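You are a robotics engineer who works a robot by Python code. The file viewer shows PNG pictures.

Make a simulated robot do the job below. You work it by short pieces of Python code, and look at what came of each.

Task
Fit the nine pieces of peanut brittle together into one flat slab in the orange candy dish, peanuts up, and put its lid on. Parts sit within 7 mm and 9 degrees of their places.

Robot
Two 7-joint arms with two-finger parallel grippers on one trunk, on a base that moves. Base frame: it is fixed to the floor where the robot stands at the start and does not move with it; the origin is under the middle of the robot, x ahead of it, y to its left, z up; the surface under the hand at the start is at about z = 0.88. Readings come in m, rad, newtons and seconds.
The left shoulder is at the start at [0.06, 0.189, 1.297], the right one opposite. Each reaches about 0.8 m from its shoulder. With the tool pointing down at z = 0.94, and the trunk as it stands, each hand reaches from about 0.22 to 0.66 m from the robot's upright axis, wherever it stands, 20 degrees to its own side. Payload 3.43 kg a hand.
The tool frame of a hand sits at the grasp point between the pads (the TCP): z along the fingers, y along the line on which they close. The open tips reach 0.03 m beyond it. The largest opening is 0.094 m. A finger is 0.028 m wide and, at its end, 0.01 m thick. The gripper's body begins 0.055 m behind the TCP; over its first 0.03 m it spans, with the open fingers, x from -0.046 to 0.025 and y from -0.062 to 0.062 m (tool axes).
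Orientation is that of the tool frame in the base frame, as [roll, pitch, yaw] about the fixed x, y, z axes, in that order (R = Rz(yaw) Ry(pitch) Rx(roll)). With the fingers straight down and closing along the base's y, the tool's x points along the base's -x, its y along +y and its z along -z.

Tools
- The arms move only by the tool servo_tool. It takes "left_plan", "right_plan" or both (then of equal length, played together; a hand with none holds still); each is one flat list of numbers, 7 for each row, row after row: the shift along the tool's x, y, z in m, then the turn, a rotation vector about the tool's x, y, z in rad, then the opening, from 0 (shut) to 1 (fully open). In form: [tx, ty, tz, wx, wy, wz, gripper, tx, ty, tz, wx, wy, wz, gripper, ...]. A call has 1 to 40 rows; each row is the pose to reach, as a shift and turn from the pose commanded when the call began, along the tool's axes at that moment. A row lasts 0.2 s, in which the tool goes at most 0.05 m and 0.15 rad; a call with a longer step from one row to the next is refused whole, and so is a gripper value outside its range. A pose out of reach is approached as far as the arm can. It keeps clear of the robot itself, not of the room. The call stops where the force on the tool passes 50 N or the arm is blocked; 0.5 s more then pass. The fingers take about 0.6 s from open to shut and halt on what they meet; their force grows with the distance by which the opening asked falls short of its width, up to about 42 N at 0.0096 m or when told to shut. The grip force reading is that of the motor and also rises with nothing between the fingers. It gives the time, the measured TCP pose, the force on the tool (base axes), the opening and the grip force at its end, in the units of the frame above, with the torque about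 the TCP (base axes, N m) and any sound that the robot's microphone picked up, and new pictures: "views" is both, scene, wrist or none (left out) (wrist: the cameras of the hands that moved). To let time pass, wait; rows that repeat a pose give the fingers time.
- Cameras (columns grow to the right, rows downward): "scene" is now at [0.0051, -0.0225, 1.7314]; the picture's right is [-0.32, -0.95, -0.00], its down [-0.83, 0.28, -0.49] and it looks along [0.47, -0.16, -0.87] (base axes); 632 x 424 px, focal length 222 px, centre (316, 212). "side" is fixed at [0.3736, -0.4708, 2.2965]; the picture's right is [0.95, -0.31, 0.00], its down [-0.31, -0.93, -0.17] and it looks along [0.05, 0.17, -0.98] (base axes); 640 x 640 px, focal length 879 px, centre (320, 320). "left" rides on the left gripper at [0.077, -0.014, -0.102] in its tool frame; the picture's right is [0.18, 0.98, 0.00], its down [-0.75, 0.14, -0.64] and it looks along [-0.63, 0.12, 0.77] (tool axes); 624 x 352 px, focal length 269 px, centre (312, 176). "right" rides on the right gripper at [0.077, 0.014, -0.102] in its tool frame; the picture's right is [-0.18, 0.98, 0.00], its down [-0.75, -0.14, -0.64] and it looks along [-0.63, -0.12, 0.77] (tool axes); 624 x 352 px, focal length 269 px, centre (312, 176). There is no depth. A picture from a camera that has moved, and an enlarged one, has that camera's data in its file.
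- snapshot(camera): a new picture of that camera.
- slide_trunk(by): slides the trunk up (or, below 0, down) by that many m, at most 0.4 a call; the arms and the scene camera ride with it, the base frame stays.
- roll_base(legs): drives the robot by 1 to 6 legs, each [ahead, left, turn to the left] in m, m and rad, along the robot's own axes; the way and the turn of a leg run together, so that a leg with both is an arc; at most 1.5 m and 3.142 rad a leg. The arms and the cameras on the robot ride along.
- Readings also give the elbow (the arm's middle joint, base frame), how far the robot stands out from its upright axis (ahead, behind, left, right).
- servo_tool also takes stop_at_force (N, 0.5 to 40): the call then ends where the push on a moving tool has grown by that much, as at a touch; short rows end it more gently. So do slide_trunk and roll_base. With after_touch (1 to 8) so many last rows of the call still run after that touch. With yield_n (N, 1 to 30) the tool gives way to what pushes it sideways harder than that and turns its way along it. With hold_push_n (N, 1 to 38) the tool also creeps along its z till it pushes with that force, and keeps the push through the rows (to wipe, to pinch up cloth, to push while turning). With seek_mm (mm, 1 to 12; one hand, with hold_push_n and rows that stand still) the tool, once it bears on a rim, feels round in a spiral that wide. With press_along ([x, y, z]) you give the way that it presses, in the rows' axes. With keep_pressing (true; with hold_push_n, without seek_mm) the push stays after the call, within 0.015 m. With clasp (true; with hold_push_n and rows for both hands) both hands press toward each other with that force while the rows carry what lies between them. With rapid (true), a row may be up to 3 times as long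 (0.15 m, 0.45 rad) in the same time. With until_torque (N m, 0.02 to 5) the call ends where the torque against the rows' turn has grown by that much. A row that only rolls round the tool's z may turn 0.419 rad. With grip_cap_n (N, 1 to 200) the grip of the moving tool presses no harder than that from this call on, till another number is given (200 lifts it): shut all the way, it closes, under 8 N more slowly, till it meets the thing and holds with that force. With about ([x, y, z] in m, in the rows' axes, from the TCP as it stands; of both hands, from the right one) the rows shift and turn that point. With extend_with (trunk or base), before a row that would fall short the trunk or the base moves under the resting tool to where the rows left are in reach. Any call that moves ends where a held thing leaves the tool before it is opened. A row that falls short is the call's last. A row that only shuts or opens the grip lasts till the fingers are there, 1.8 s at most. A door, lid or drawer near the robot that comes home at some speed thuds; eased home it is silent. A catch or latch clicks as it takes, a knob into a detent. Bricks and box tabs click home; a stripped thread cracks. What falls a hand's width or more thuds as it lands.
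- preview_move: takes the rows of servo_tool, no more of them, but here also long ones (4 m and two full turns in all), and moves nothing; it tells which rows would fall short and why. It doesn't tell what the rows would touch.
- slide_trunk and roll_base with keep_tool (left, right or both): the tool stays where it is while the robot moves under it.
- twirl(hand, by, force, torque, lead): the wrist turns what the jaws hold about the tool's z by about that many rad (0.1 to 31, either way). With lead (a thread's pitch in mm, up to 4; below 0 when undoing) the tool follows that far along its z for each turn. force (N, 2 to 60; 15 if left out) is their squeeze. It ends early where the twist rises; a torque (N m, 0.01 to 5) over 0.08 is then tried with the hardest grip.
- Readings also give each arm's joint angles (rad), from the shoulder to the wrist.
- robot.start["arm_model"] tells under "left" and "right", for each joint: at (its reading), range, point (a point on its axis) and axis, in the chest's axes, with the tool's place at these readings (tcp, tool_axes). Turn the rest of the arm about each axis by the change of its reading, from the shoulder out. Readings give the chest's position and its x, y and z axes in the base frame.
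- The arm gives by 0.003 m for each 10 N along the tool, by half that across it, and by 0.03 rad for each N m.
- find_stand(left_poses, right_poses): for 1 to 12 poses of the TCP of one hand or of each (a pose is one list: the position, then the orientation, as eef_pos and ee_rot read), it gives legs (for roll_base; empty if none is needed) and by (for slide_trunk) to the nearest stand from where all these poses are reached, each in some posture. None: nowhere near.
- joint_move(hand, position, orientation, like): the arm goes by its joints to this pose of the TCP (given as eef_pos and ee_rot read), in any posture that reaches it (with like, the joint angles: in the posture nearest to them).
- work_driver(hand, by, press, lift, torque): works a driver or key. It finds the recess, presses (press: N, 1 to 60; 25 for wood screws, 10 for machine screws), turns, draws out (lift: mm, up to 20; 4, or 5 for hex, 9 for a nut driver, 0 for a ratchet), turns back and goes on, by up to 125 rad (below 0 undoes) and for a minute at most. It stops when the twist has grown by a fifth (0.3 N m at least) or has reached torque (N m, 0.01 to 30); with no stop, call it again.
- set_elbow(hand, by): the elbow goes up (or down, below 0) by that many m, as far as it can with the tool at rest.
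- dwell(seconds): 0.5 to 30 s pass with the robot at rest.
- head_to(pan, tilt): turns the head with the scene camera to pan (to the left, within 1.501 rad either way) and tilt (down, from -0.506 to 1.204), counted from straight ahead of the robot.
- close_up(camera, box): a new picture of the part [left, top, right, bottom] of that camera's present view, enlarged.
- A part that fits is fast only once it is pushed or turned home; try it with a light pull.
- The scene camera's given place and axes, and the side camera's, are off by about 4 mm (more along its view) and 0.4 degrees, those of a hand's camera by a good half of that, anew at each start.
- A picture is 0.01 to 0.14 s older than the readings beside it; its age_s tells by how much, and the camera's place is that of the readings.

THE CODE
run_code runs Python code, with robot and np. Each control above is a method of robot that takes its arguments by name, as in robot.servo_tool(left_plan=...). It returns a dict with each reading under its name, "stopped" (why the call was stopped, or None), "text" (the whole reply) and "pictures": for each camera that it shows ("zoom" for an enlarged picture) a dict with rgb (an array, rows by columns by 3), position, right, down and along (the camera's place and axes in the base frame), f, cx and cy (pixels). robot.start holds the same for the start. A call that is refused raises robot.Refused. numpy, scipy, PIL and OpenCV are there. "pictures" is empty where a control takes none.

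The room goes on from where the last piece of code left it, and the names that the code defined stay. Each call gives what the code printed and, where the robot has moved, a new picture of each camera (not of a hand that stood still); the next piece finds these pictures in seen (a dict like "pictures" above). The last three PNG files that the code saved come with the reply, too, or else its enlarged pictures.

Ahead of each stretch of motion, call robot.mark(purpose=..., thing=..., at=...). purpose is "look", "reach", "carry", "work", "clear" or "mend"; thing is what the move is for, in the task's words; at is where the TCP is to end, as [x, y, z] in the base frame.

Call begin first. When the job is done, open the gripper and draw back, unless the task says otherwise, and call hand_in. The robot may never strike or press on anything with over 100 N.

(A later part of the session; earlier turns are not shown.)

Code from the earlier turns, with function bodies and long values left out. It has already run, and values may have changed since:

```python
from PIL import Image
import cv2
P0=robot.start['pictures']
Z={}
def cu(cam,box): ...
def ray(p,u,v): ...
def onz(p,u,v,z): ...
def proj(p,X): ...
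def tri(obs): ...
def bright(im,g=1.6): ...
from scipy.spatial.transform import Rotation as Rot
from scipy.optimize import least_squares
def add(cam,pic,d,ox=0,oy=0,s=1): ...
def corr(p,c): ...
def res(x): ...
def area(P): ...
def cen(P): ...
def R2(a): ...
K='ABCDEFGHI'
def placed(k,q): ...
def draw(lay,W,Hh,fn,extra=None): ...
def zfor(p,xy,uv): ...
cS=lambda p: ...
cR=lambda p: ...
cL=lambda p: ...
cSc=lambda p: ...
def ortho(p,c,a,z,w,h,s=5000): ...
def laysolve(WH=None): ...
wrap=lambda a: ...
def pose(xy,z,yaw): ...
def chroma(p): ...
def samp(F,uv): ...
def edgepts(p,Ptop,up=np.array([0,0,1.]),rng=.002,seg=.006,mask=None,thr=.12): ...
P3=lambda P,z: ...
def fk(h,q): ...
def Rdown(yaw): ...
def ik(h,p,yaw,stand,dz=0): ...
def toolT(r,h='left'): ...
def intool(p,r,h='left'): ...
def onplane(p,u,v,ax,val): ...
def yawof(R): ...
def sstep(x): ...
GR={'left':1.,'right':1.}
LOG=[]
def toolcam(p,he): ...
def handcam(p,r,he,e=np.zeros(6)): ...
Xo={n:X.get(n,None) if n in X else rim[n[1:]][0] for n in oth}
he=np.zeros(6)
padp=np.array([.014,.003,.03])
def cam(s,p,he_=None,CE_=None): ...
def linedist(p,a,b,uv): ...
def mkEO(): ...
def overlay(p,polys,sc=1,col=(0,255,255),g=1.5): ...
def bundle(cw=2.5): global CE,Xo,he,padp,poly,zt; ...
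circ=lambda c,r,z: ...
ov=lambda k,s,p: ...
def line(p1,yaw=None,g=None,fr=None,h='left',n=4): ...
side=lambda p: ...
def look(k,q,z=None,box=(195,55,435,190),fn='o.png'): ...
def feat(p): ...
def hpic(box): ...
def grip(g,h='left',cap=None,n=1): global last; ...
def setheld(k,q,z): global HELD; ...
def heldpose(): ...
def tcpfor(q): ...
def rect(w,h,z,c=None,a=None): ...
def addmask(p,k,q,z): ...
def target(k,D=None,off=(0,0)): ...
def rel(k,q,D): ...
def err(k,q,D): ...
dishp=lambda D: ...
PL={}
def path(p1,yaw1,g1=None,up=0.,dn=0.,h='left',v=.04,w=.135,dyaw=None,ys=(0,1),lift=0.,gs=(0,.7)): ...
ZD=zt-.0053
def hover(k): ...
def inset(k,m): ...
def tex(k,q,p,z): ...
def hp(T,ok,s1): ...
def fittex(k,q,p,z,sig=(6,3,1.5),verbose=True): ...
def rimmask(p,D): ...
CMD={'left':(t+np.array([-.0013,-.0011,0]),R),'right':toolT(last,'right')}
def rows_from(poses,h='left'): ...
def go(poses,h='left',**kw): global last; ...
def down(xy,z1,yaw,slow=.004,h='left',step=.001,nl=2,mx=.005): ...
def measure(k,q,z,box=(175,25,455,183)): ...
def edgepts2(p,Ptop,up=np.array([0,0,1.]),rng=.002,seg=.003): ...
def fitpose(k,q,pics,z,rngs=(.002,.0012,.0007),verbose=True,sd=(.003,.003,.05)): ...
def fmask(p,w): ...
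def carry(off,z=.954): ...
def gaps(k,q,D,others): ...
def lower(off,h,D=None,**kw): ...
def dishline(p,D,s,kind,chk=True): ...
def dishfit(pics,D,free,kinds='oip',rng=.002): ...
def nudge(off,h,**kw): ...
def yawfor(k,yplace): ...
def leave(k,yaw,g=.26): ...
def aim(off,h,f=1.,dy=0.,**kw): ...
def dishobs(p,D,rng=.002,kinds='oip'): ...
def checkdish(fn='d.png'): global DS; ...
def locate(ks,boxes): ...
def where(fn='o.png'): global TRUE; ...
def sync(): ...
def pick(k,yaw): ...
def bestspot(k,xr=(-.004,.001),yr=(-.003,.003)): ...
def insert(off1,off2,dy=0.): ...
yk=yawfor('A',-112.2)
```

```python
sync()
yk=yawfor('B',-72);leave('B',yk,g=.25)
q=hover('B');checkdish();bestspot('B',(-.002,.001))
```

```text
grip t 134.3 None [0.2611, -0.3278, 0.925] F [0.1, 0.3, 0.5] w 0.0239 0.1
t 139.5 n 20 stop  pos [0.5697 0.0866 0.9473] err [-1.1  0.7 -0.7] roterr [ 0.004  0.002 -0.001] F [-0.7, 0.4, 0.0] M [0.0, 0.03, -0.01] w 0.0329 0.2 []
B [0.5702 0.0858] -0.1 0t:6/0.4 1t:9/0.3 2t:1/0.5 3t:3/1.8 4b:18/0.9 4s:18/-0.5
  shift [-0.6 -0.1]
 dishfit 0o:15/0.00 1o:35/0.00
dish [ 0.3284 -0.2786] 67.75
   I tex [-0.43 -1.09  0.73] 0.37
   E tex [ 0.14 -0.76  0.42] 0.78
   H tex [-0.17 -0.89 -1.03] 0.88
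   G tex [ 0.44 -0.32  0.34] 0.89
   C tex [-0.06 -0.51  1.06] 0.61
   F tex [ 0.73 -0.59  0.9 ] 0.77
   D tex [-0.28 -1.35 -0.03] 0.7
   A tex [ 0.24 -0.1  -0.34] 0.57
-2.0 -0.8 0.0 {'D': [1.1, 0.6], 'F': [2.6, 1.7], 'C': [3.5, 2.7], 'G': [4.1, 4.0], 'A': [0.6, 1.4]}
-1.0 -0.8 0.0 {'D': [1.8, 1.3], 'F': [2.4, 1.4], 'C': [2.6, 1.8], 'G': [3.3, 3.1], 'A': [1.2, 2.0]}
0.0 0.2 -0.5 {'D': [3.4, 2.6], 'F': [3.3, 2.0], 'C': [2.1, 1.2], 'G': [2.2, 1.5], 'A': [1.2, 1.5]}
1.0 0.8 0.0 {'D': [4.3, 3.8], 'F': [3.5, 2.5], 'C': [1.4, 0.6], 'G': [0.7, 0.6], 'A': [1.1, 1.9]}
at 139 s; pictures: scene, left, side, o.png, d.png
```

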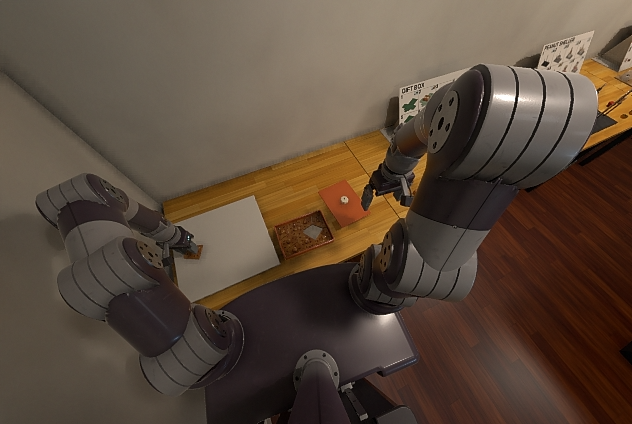

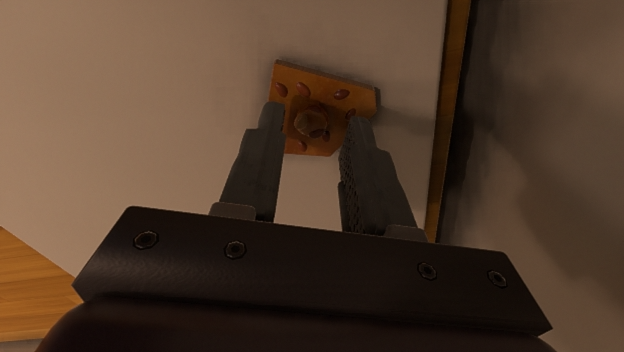

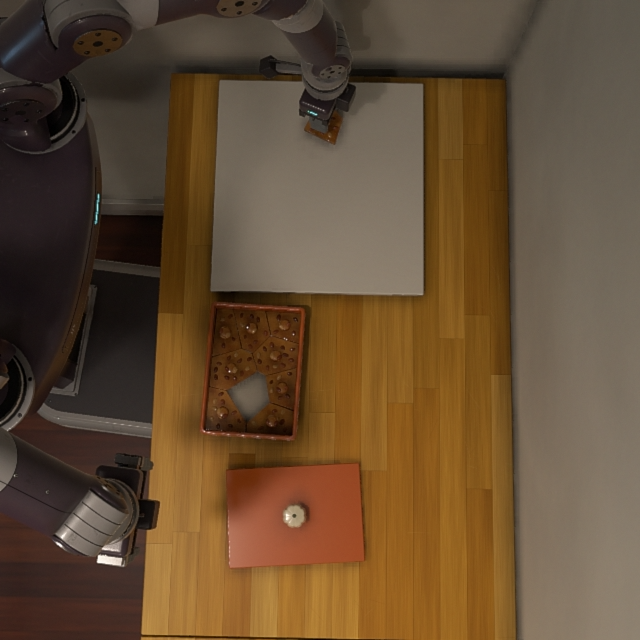

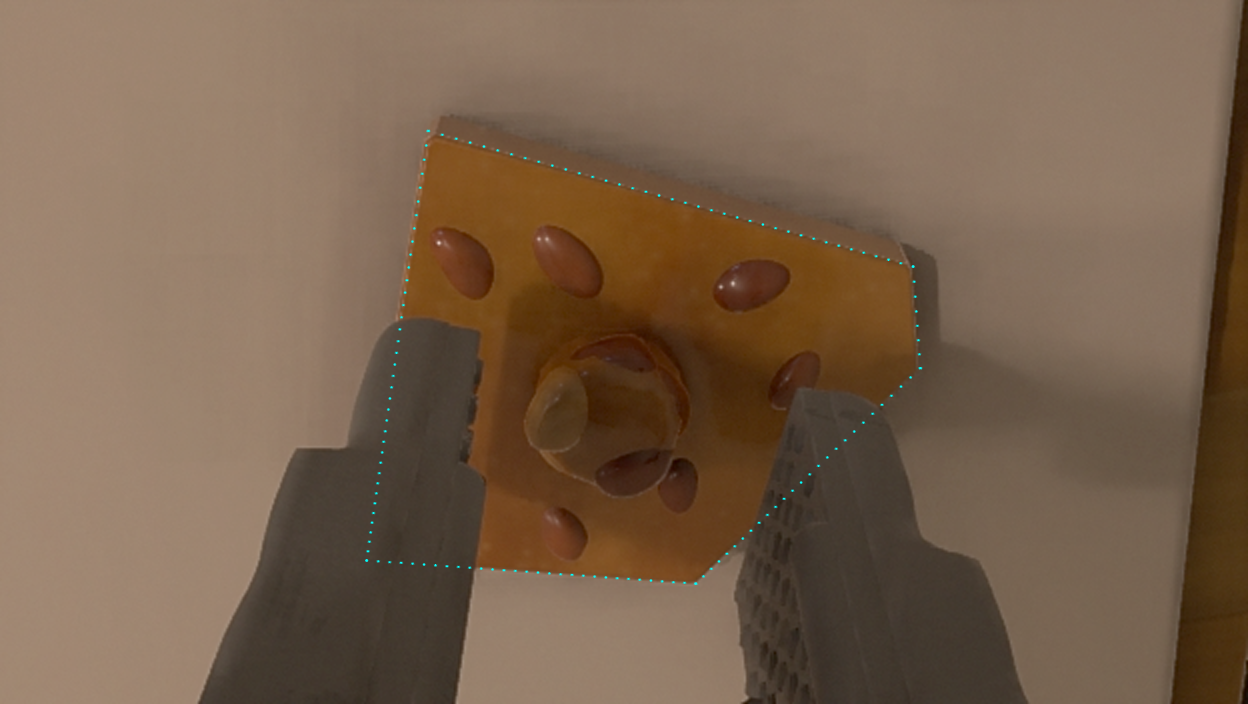

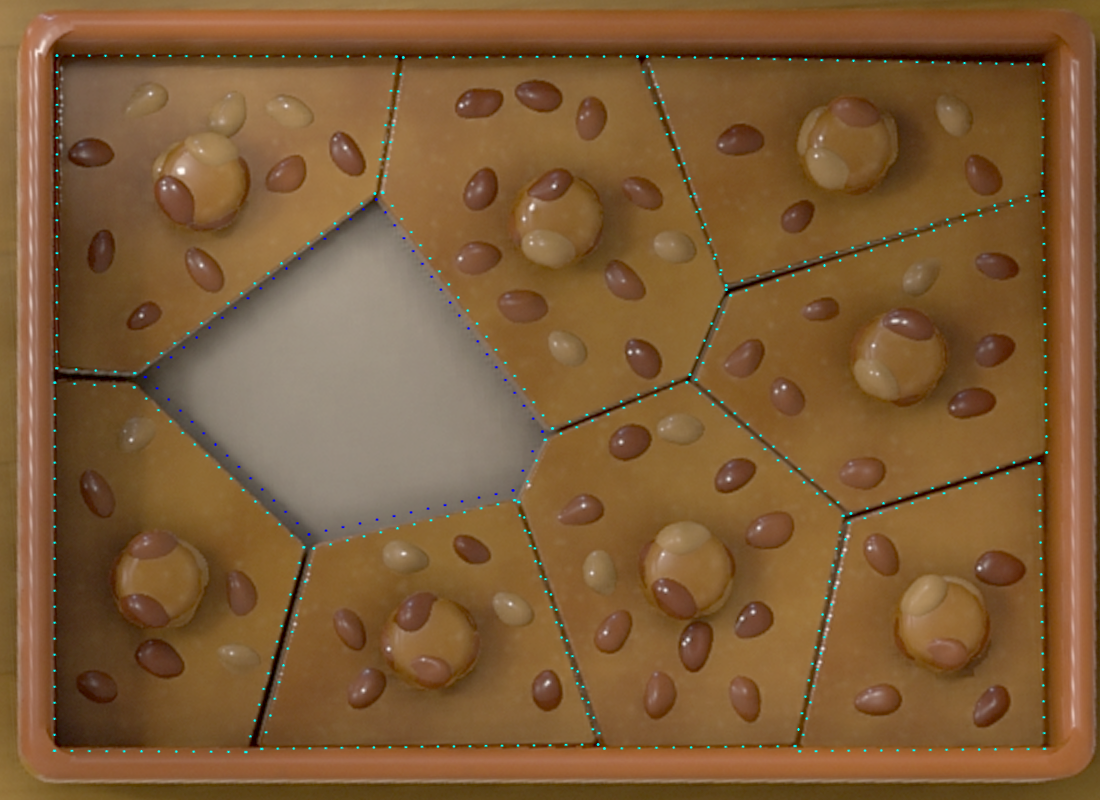

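```python
pick('B',yk)
carry((-.0004,-.0005));where()
```

```text
B [0.5701 0.0858] -0.2 0t:6/0.4 1t:9/0.2 2t:1/0.4 3t:3/1.4 4b:18/0.9 4s:18/-0.4
corr [0.5 0.2 0.6 1.  0.9 0.7] true [0.5702 0.0868 0.9479] dz 0.0495 B0t:12/0.0 B1t:41/-0.0 B2t:3/0.2 B3t:6/0.8 B4b:41/0.5 B4s:41/-0.7
t 141.3 n 7 stop  pos [0.5706 0.0867 0.9299] err [-0.2  0.8 -0.3] roterr [ 0.004  0.002 -0.001] F [0.0, 1.0, -0.1] M [0.04, 0.0, 0.03] w 0.0329 0.1 []
B [0.5703 0.0873] -0.1 0t:4/0.1 1t:9/-0.4 2t:1/-0.2 3t:3/0.3 4b:18/0.2 4s:18/-1.3
knob in hand frame [-0.6  0.2]
corr [ 0.8 -1.5  0.2  2.5  5.   0.7] true [0.5714 0.0852 0.9301] dz 0.0317 B0t:8/0.2 B1t:39/-0.0 B2t:3/-0.1 B3t:6/0.5 B4b:41/0.4 B4s:40/-0.8
grip t 142.6 None [0.5691, 0.0865, 0.9306] F [-0.7, 0.8, 0.0] w 0.0169 13.9
B [0.569 0.087] -0.1 0t:8/0.1 1t:3/-0.5 2t:2/-0.4 3t:3/0.6 4b:18/0.6 4s:18/-0.9
held B [-0.36  0.32] 41.16 0.0317
every row is in reach
t 147.1 n 18 stop  pos [ 0.311  -0.3163  0.9543] err [-0.3 -1.4  0.3] roterr [-0.001  0.002  0.006] F [0.6, -0.1, -0.1] M [0.02, -0.01, -0.01] w 0.0168 14.1 []
corr [ 0.8 -0.5  0.6  0.2 -1.1 -1.9] 1o:6/3.4 2o:17/-0.2 A1s:2/-3.6 C3s:2/0.4 G1t:18/-1.6 [('E', [-0.2, 1.3]), ('G', [-1.0, 0.5]), ('C', [0.9, 0.5]), ('F', [0.8, 0.2])]
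over floor 29.5 30.1 err seen [-1.92 -1.62  0.24] err read [-1.81 -0.7   0.34] true-cmd [ 0.5 -1.6  0.8]
gaps seen {'D': [0.4, 0.1], 'F': [1.7, 1.0], 'C': [3.1, 2.3], 'G': [4.4, 4.5], 'A': [1.2, 2.2]}
at 147 s; pictures: scene, left, side, g.png, o.png
```

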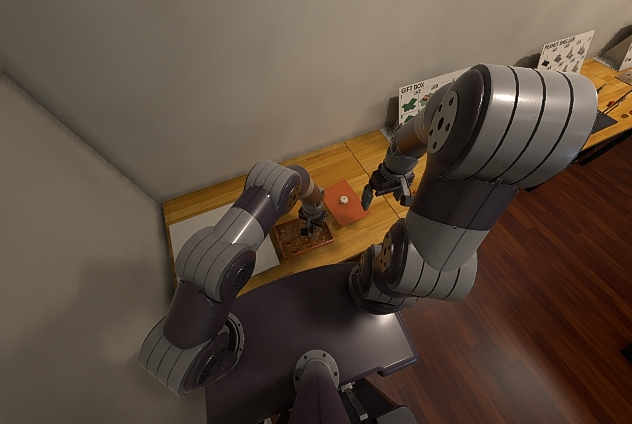

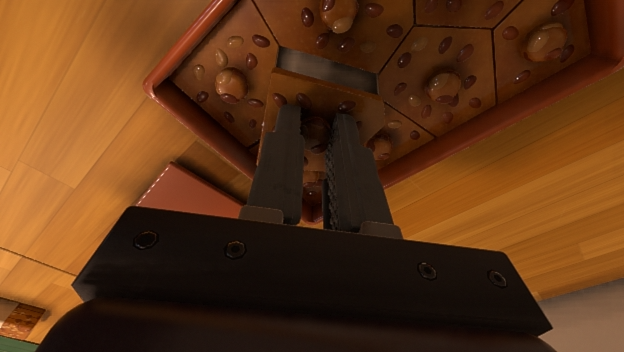

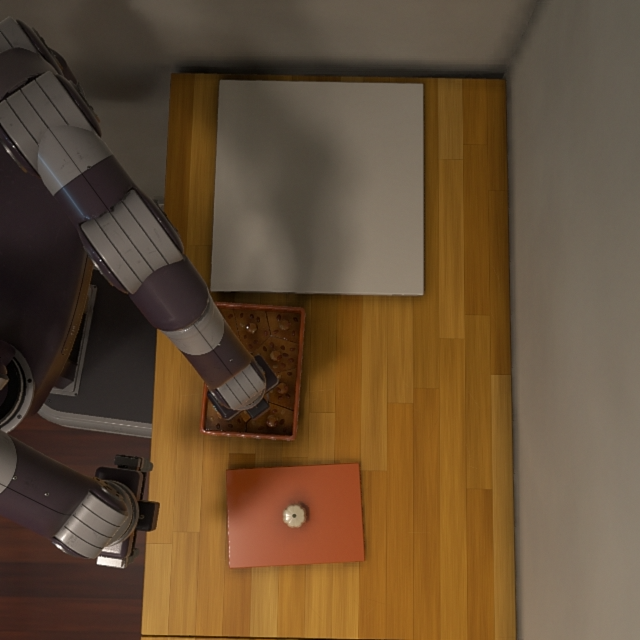

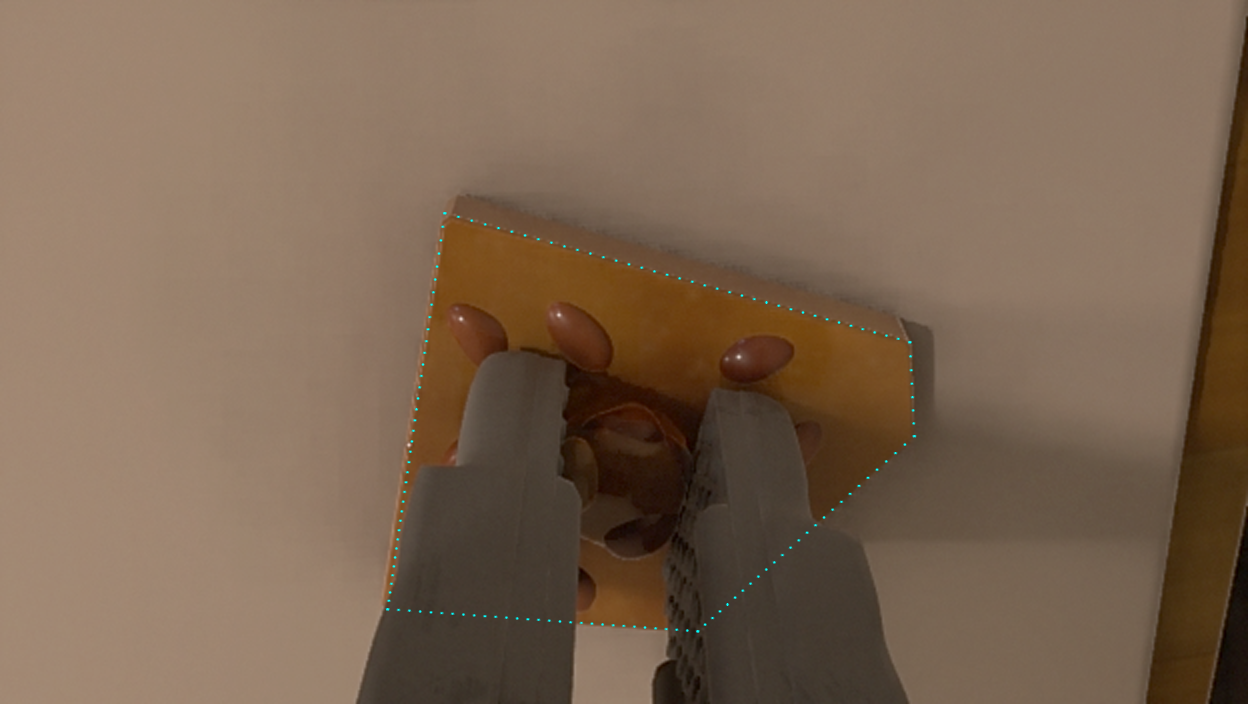

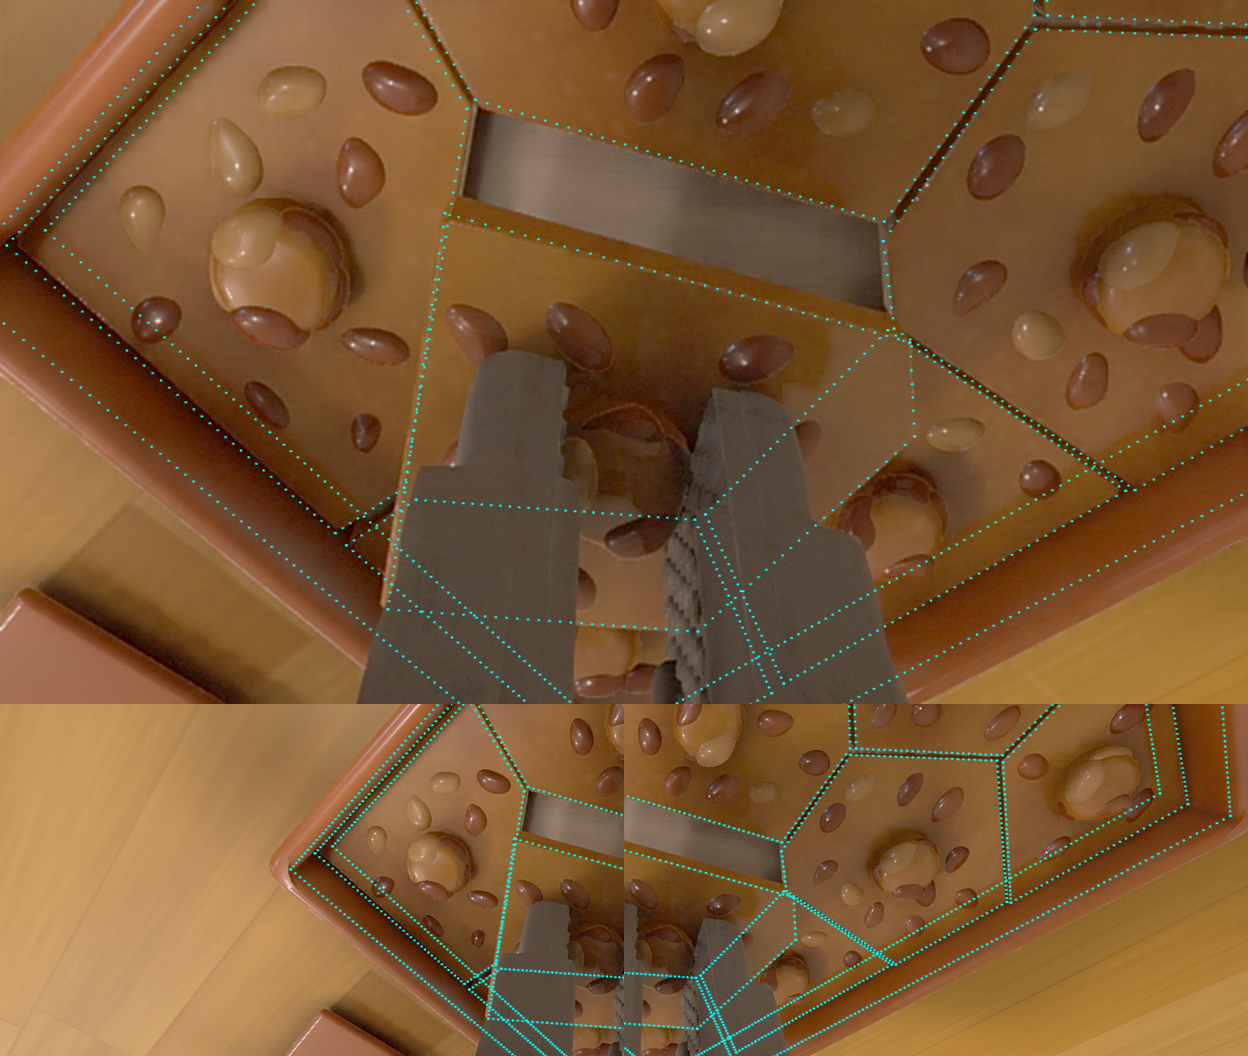

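```python
aim((-.0004,-.0005),.011,f=.8,dy=np.radians(-.1),slow=.002,step=.002);where()
```

```text
t 148.6 n 5 stop  pos [ 0.3104 -0.3132  0.9379] err [-0.5  0.4  2.5] roterr [-0.002 -0.002 -0.   ] F [-0.4, 1.0, 0.0] M [-0.03, 0.02, -0.03] w 0.0168 13.7 []
corr [ 0.9 -1.7 -0.3 -0.2 -0.5 -1.4] 1o:6/0.0 G1t:15/-1.5 [('E', [-0.4, 0.7]), ('G', [-0.4, 0.7]), ('C', [0.4, 0.1]), ('F', [0.1, 0.3])]
over floor 13.1 12.8 err seen [-0.37 -0.42 -0.31] err read [ 0.84  1.03 -0.23] true-cmd [ 0.4 -1.3  1.8]
gaps seen {'D': [2.6, 2.0], 'F': [2.7, 1.5], 'C': [2.2, 1.3], 'G': [2.7, 2.3], 'A': [1.4, 1.8]}
at 149 s; pictures: scene, left, side, o.png
```

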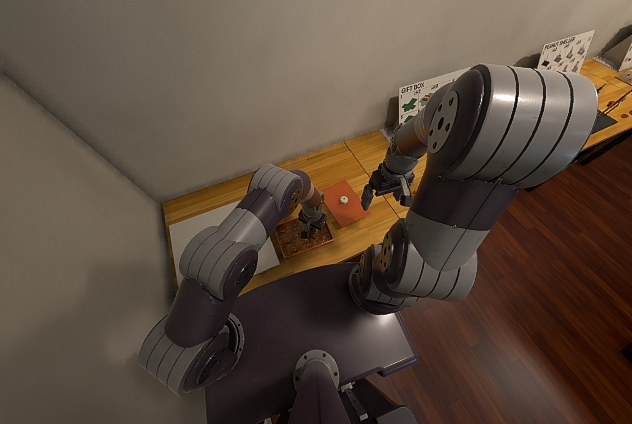

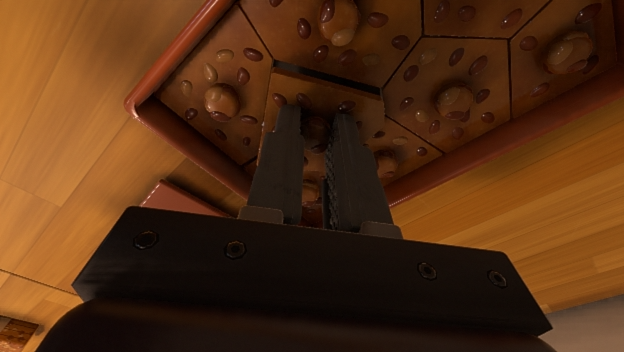

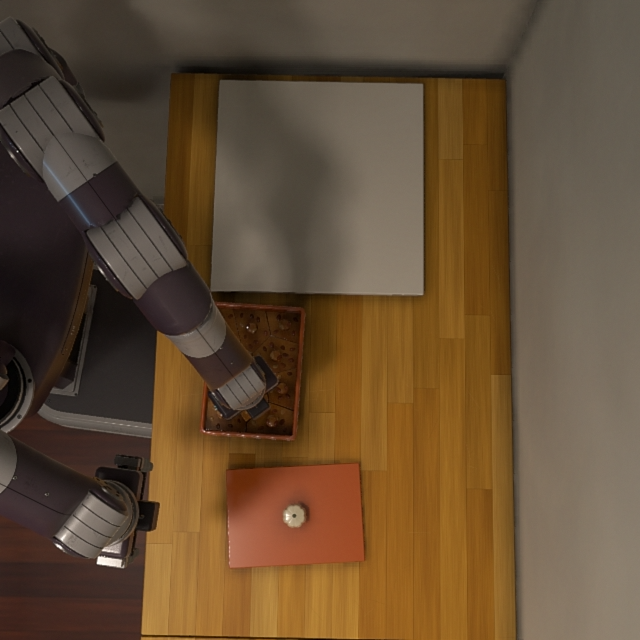

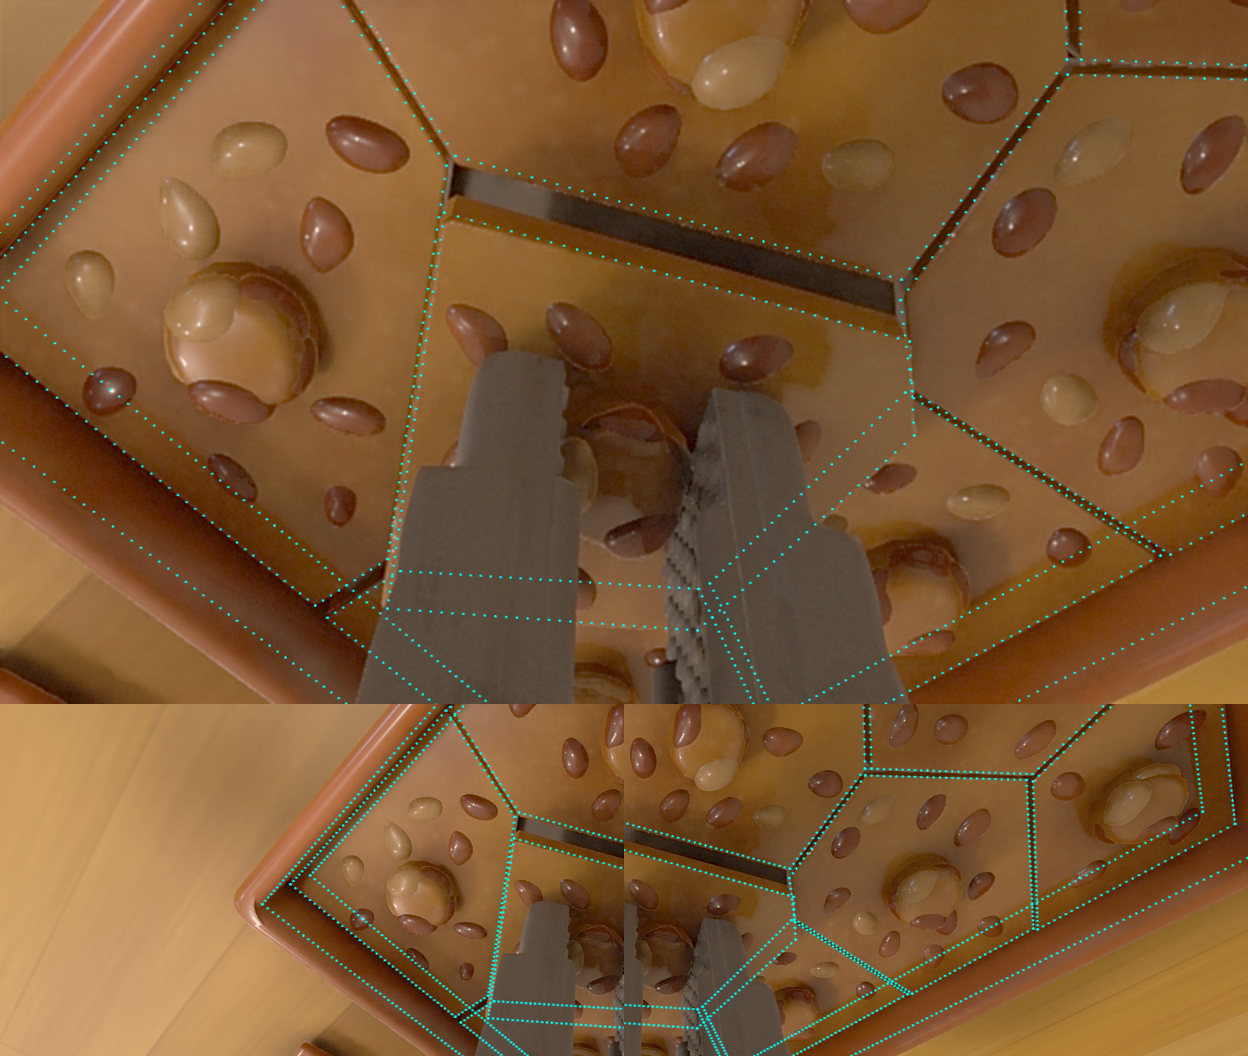

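```python
insert((-.0004,-.0003),(-.0003,-.0002),np.radians(-.2));where()
```

```text
t 151.8 n 13 stop stopped in row 13 (left hand): the force on the tool changed by as muc pos [ 0.3127 -0.3134  0.9244] err [2. 0. 0.] roterr [-0.002 -0.002 -0.002] F [-0.6, -0.1, 0.7] M [0.01, 0.02, 0.04] w 0.0168 13.5 []
corr [-0.9 -1.3  0.9  0.2  0.  -0.1] 1o:6/0.1 A1s:9/-1.8 [('E', [-0.0, 0.6]), ('G', [0.0, 0.2]), ('C', [0.4, -0.2]), ('F', [0.6, -0.3])]
over floor -0.4 0.5 err seen [ 0.01 -0.81 -0.23] err read [ 1.52 -1.18 -0.23] true-cmd [ 0.8 -1.2  0.9]
gaps seen {'D': [2.6, 1.9], 'F': [2.2, 1.1], 'C': [1.7, 0.8], 'G': [2.6, 2.2], 'A': [1.9, 2.4]}
at 152 s; pictures: scene, left, side, o.png
```

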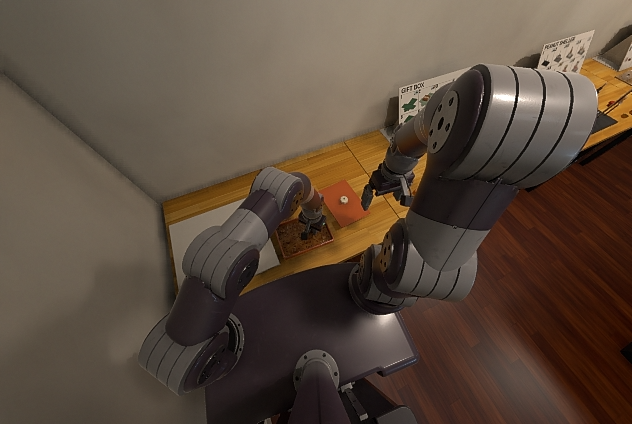

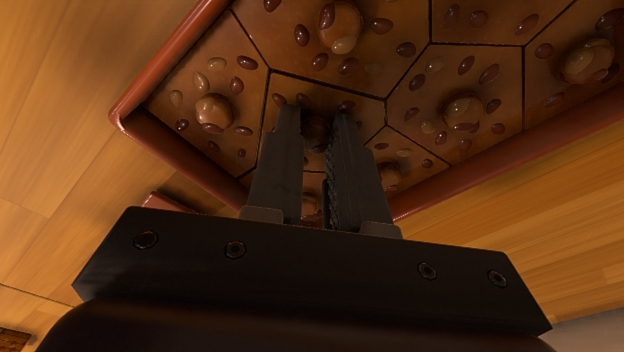

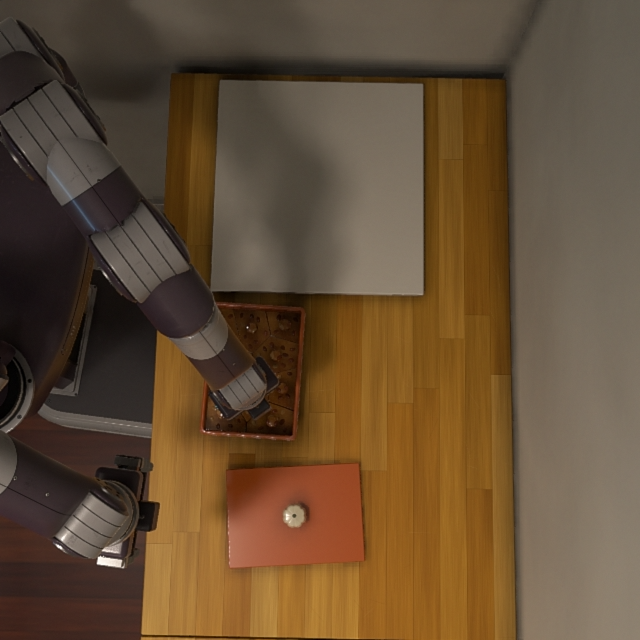

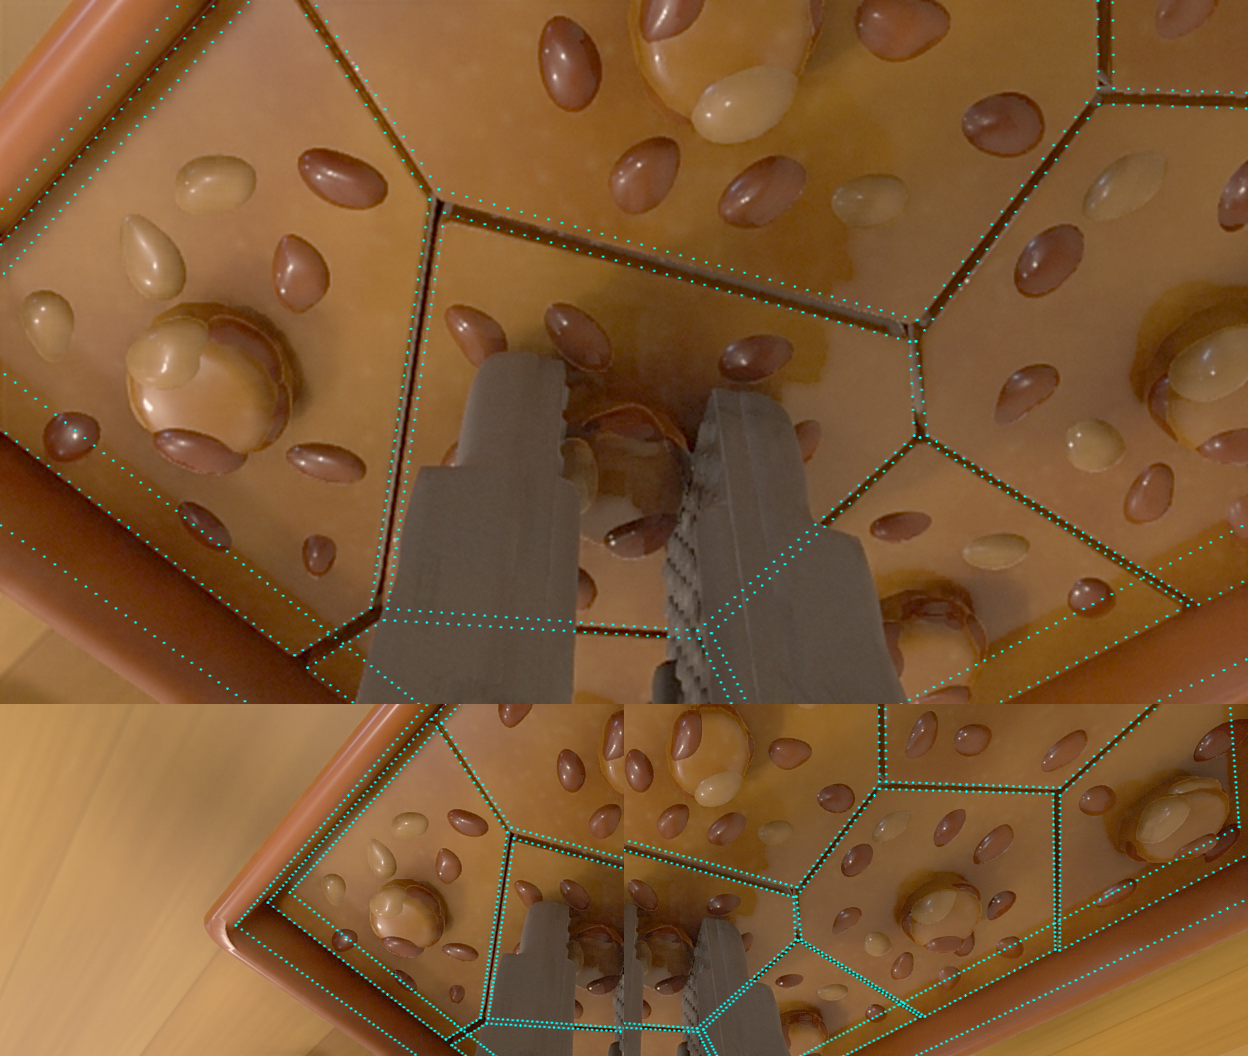

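```python
sync();PL['B']=target('B',DS)
robot.mark(purpose='clear',thing='peanut brittle slab',at=[.42,-.06,1.07])
grip(.27)
ts=np.array([toolT(r,'right')[0] for r in LOG[-4:]]);print(ts)
CMD['right']=(ts[-1],Rot.from_matrix([toolT(r,'right')[1] for r in LOG[-10:]]).mean().as_matrix())
LC=np.array([.3209,-.5148]);LA=np.radians(-15.28);yL=np.radians(-45)
pl=path([.42,-.06,1.07],np.radians(-100),1.,up=.06,dn=0,lift=.028,gs=(.1,.8))
pr=path([*LC,.965],yL,.66,up=0,dn=.1,h='right',v=.038)
n=max(len(pl),len(pr));print(len(pl),len(pr));pl+=pl[-1:]*(n-len(pl));pr=pr+pr[-1:]*(n-len(pr))
kw=dict(left_plan=rows_from(pl),right_plan=rows_from(pr,'right'))
pv=robot.preview_move(**kw)['text'];print(pv);assert 'short' not in pv
robot.mark(purpose='reach',thing='lid of the candy dish',at=[*map(float,LC),.921])
r=robot.servo_tool(**kw);last=r;LOG.append(r);print(r['text'])
for h,ps in(('left',pl),('right',pr)): CMD[h]=ps[-1][:2];GR[h]=ps[-1][2]
checkdish()
rk=cu('right',[190,55,430,190]);lk=cu('left',[150,60,480,246])
Image.fromarray(np.vstack([overlay(rk,[circ(LC,.0187,.9)],2),overlay(handcam(lk,last,he),[],2,g=1.8)])).save('o.png')
```

```text
grip t 152.3 None [0.3124, -0.3139, 0.9245] F [-0.6, -0.4, -0.3] w 0.0258 0.1
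[[ 0.145  -0.4356  1.2097]
 [ 0.145  -0.4356  1.2097]
 [ 0.145  -0.4357  1.2097]
 [ 0.145  -0.4356  1.2097]]
14 12
every row is in reach
clock: 156.1
left_eef_pos: [0.4198, -0.0596, 1.0692]
left_ee_rot: [3.14, -0.002, 1.397]
left_contact_force: [0.3, 0.7, 0.3]
left_moment: [0.02, -0.02, -0.03]
left_width: 0.0937
left_finger_force: 0.0
left_joint angles: [-0.145, 0.304, 0.569, 1.995, -0.007, 0.271, -1.141]
left_elbow: [0.3308, 0.0027, 1.5278]
right_eef_pos: [0.3215, -0.5113, 0.9648]
right_ee_rot: [3.139, -0.001, 2.358]
right_contact_force: [1.6, 0.7, -0.4]
right_moment: [0.0, 0.0, 0.0]
right_width: 0.061
right_finger_force: 0.1
right_joint angles: [0.279, 0.88, 0.429, 1.44, 0.002, 0.389, 0.052]
right_elbow: [0.2149, -0.4217, 1.4076]
left joints allow a turn about the tool's z of: [1.745, -4.189]
right joints allow a turn about the tool's z of: [2.967, -2.967]
trunk travel left (down, up): [-0.871, 0.119]
robot x, y, heading: [0.0325, -0.0355, -0.447]
stands out: [0.515, 0.258, 0.262, 0.358]
chest position: [0.0352, -0.0365, 1.2995]
chest axes: [[0.9004, -0.4351, -0.0018], [0.4351, 0.9004, 0.0005], [0.0014, -0.0013, 1.0]]
head pan, tilt: [-0.323, 1.056]
 dishfit 0o:15/0.00 1o:35/0.00
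dish [ 0.3284 -0.2786] 67.75
   I tex [-0.51 -1.06  0.86] 0.39
   E tex [ 0.12 -0.74  0.43] 0.79
   H tex [-0.18 -0.86 -0.99] 0.87
   G tex [ 0.41 -0.3   0.38] 0.87
   C tex [-0.09 -0.49  1.07] 0.58
   F tex [ 0.71 -0.57  0.88] 0.75
   D tex [-0.21 -1.28 -0.03] 0.76
   A tex [ 0.25 -0.09 -0.31] 0.62
   B tex [ 0.07 -1.12  0.25] 0.72
at 156 s; pictures: scene, right, left, side, d.png, o.png
```

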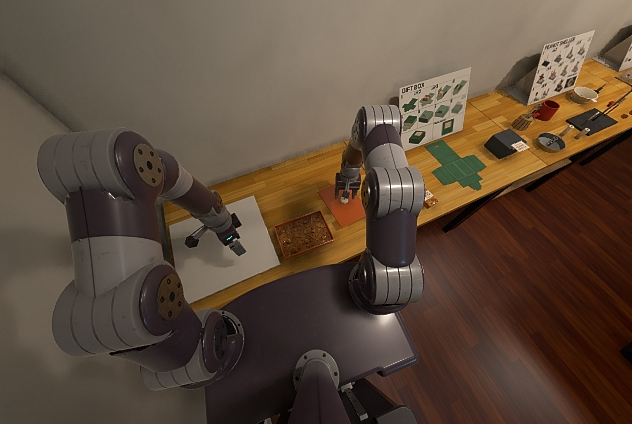

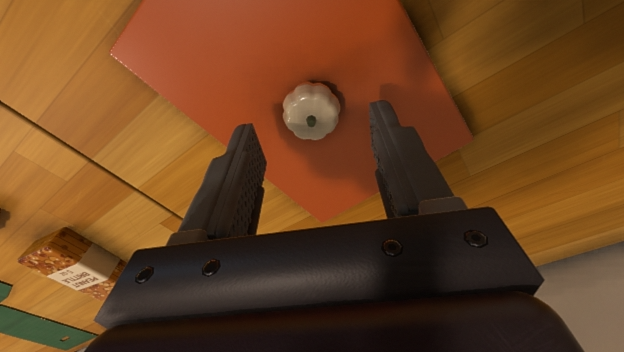

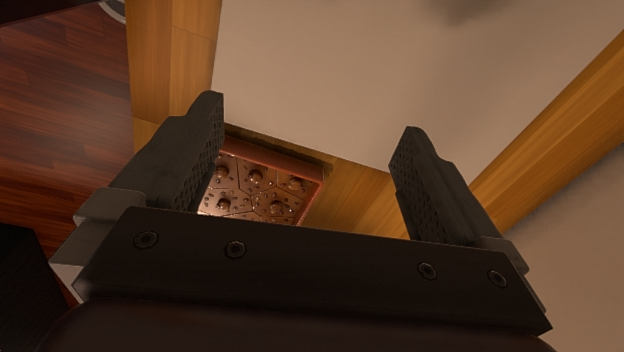

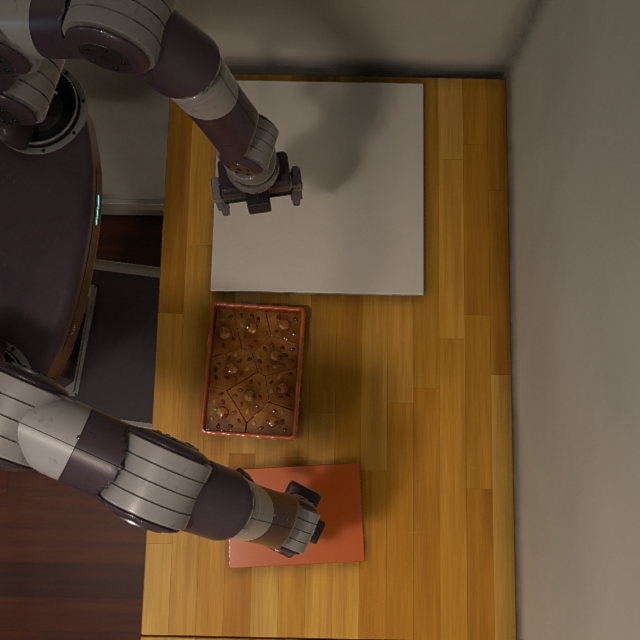

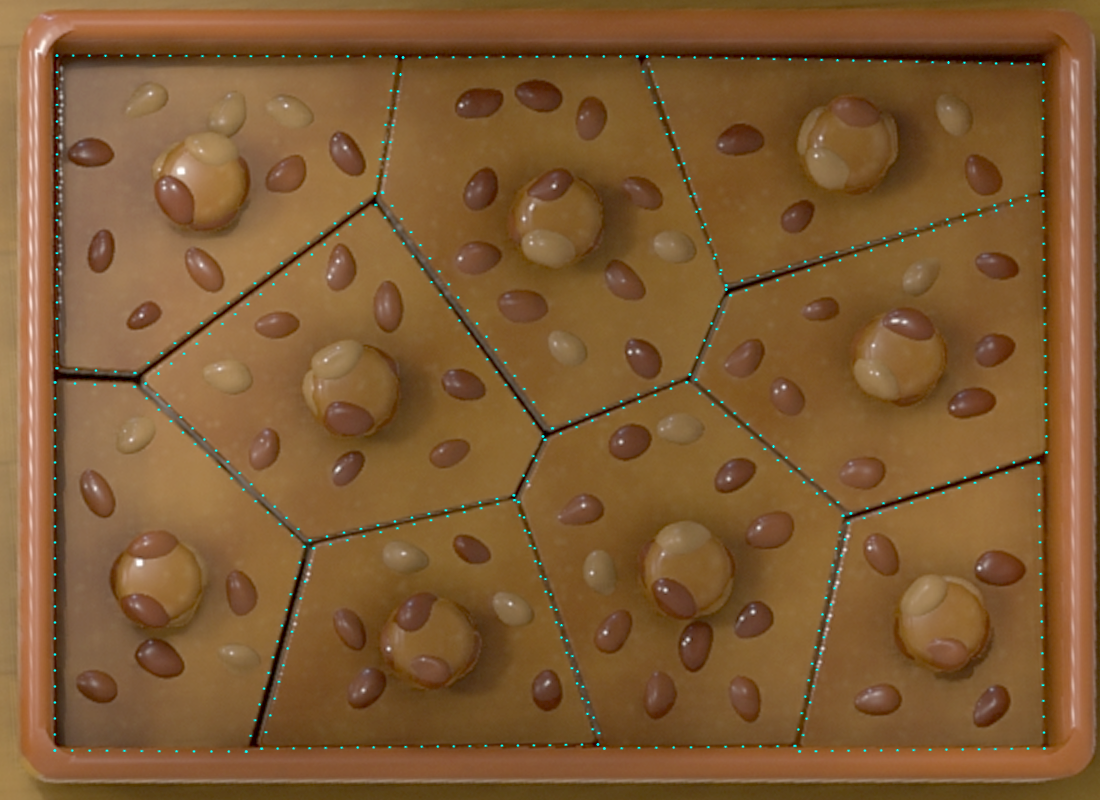

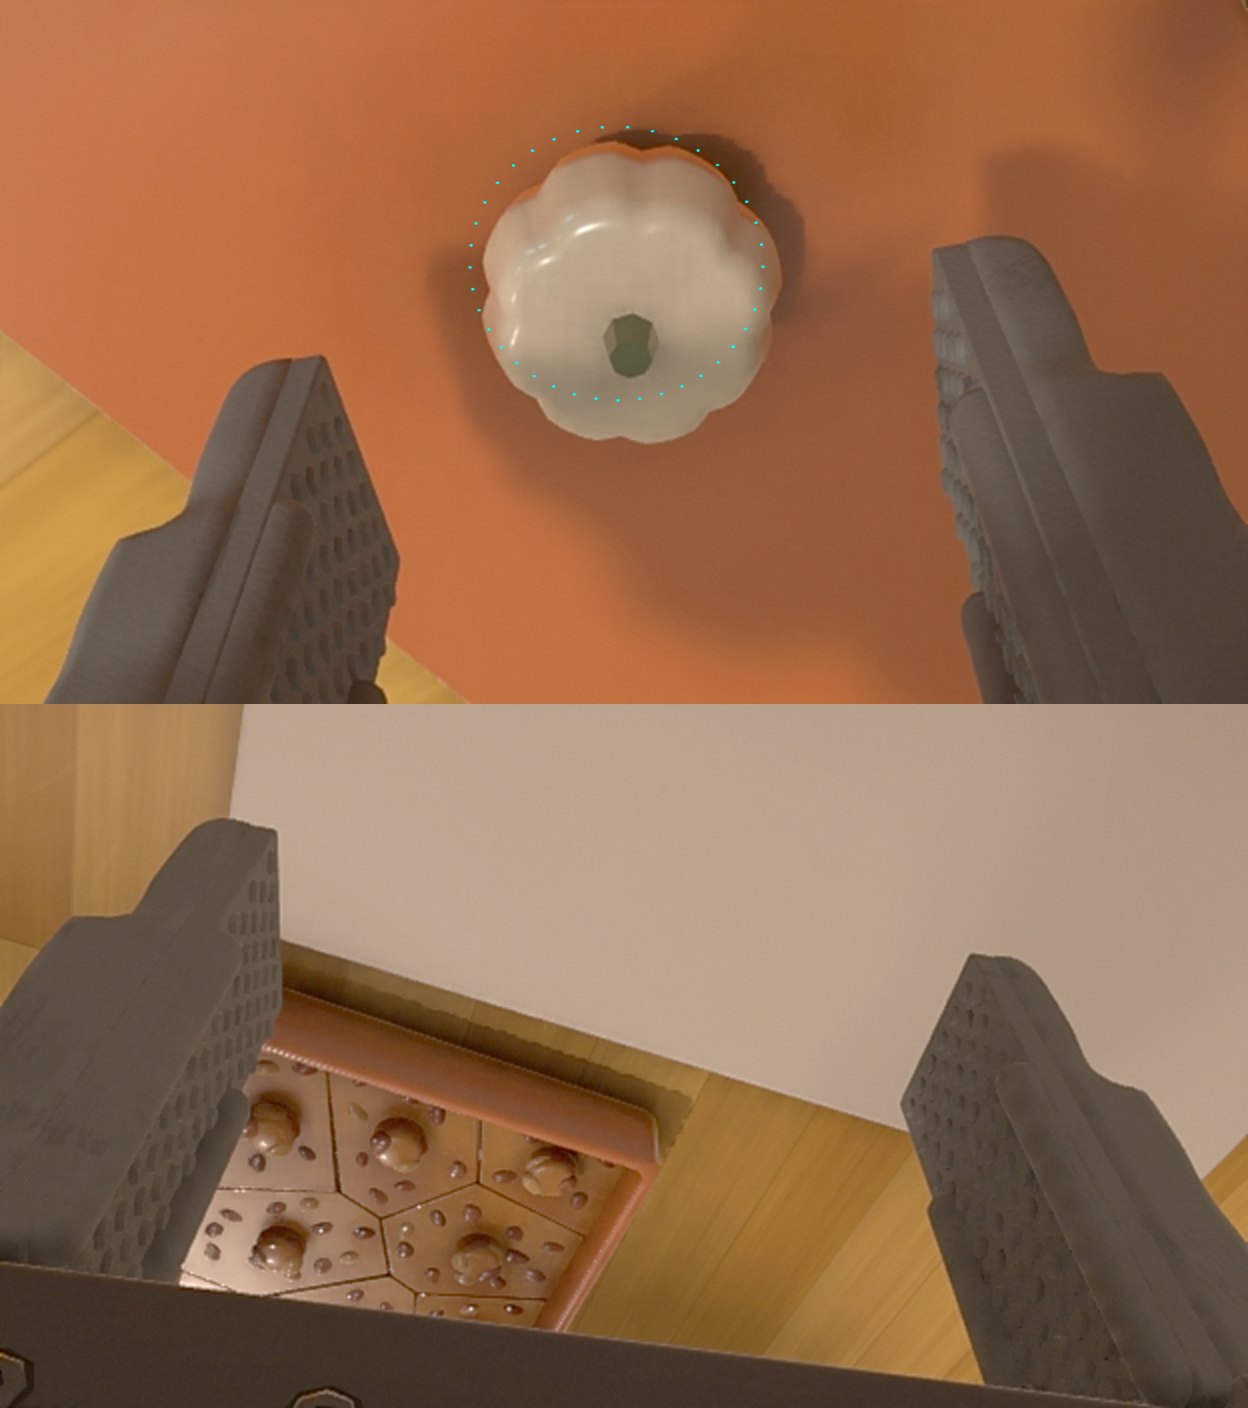

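```python
sc=cam('scene1',cu('scene',[250,200,355,270]))
Ds=dishfit([sc],DS,[0,1,2],kinds='o',rng=.004);print((Ds-DS)[:3])
for k in K:
    qq,cc=fittex(k,PL[k]+np.r_[(Ds-DS)[:2],0],rimmask(sc,Ds),ZD,verbose=False)
    Xs,_=tri([(sc,*proj(sc,np.r_[qq[:2],ZD])),(side(Z['A']),*proj(side(Z['A']),np.r_[PL[k][:2],ZD]))]);print(k,round((Xs[2]-ZD)*1000,1),round(cc,2),end=' | ')
HR0p=np.array([.0768,.0139,-.1022]);q=intool(rk,last,'right');q0=intool(P0['right'],robot.start,'right')
HR0R=Rot.from_matrix([np.c_[x['right'],x['down'],x['along']] for x in(q,q0)]).mean().as_matrix()
def rtool(p,h):
    q=dict(p);q['position']=HR0p+h[:3];q['right'],q['down'],q['along']=(Rot.from_rotvec(h[3:]).as_matrix()@HR0R).T;return q
def rcam(p,h,t,R):
    q=rtool(p,h);q['position']=R@q['position']+t
    for a in('right','down','along'): q[a]=R@q[a]
    return q
full=seen['right'];t,R=toolT(last,'right')
PR=[(rk,323/2,356/2,1,-1,.061),(rk,200,280,-1,-1,.061),(rk,466,125,1,1,.061),(full,223,128.5,1,-1,.0941),(full,241,165,-1,-1,.0941),(full,402.5,96,1,1,.0941)]
WO=[(full,110,54,Xo['l3']),(full,324,224,Xo['l2']),(full,474,140,Xo['l1']),(rk,314.5,180,Xo['stem'])]
def f(x):
    h=x[:6];Rr=Rot.from_rotvec(x[9:]).as_matrix()@R
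    return np.r_[np.ravel([proj(rtool(p,h),[sx*padp[0],sy*(w/2+padp[1]),padp[2]])-[u,v] for p,u,v,sx,sy,w in PR]),np.ravel([proj(rcam(p,h,t+x[6:9],Rr),Xw)-[u,v] for p,u,v,Xw in WO]),h[:3]/.003,h[3:]/.004,x[6:9]/.002,x[9:]/.002]
s=least_squares(f,np.zeros(12),x_scale=.001);hr=s.x[:6];print('\n',(s.x*1000).round(1),s.fun[:20].round(1));tr=t+s.x[6:9];print(tr)
Image.fromarray(bright(cv2.resize(sc['rgb'][50:380,130:520],None,fx=3,fy=3,interpolation=cv2.INTER_CUBIC))).save('s.png')
```

```text
dishfit 0o:15/1.25 2o:15/0.35 3o:22/-0.05
[-0.00040191  0.0004601  -0.00325842]
A -1.4 0.56 | B -1.5 0.81 | C -1.6 0.56 | D -1.7 0.74 | E -1.3 0.74 | F -1.4 0.71 | G -1.4 0.75 | H -1.1 0.81 | I -1.7 0.11 | 
 [ 0.8 -0.1  3.1  2.7 -1.6  0.9 -1.1 -0.4  0.2 -0.1  0.3 -0.8] [ 0.3 -1.5  0.7  1.6 -0.8 -0.7  0.1 -0.8  0.   2.1 -0.3  0.9 -0.4  0.8
 -1.9 -0.6  0.2  1.   0.5 -0.5]
[ 0.32040608 -0.51167839  0.96501341]
at 156 s; pictures: s.png
```

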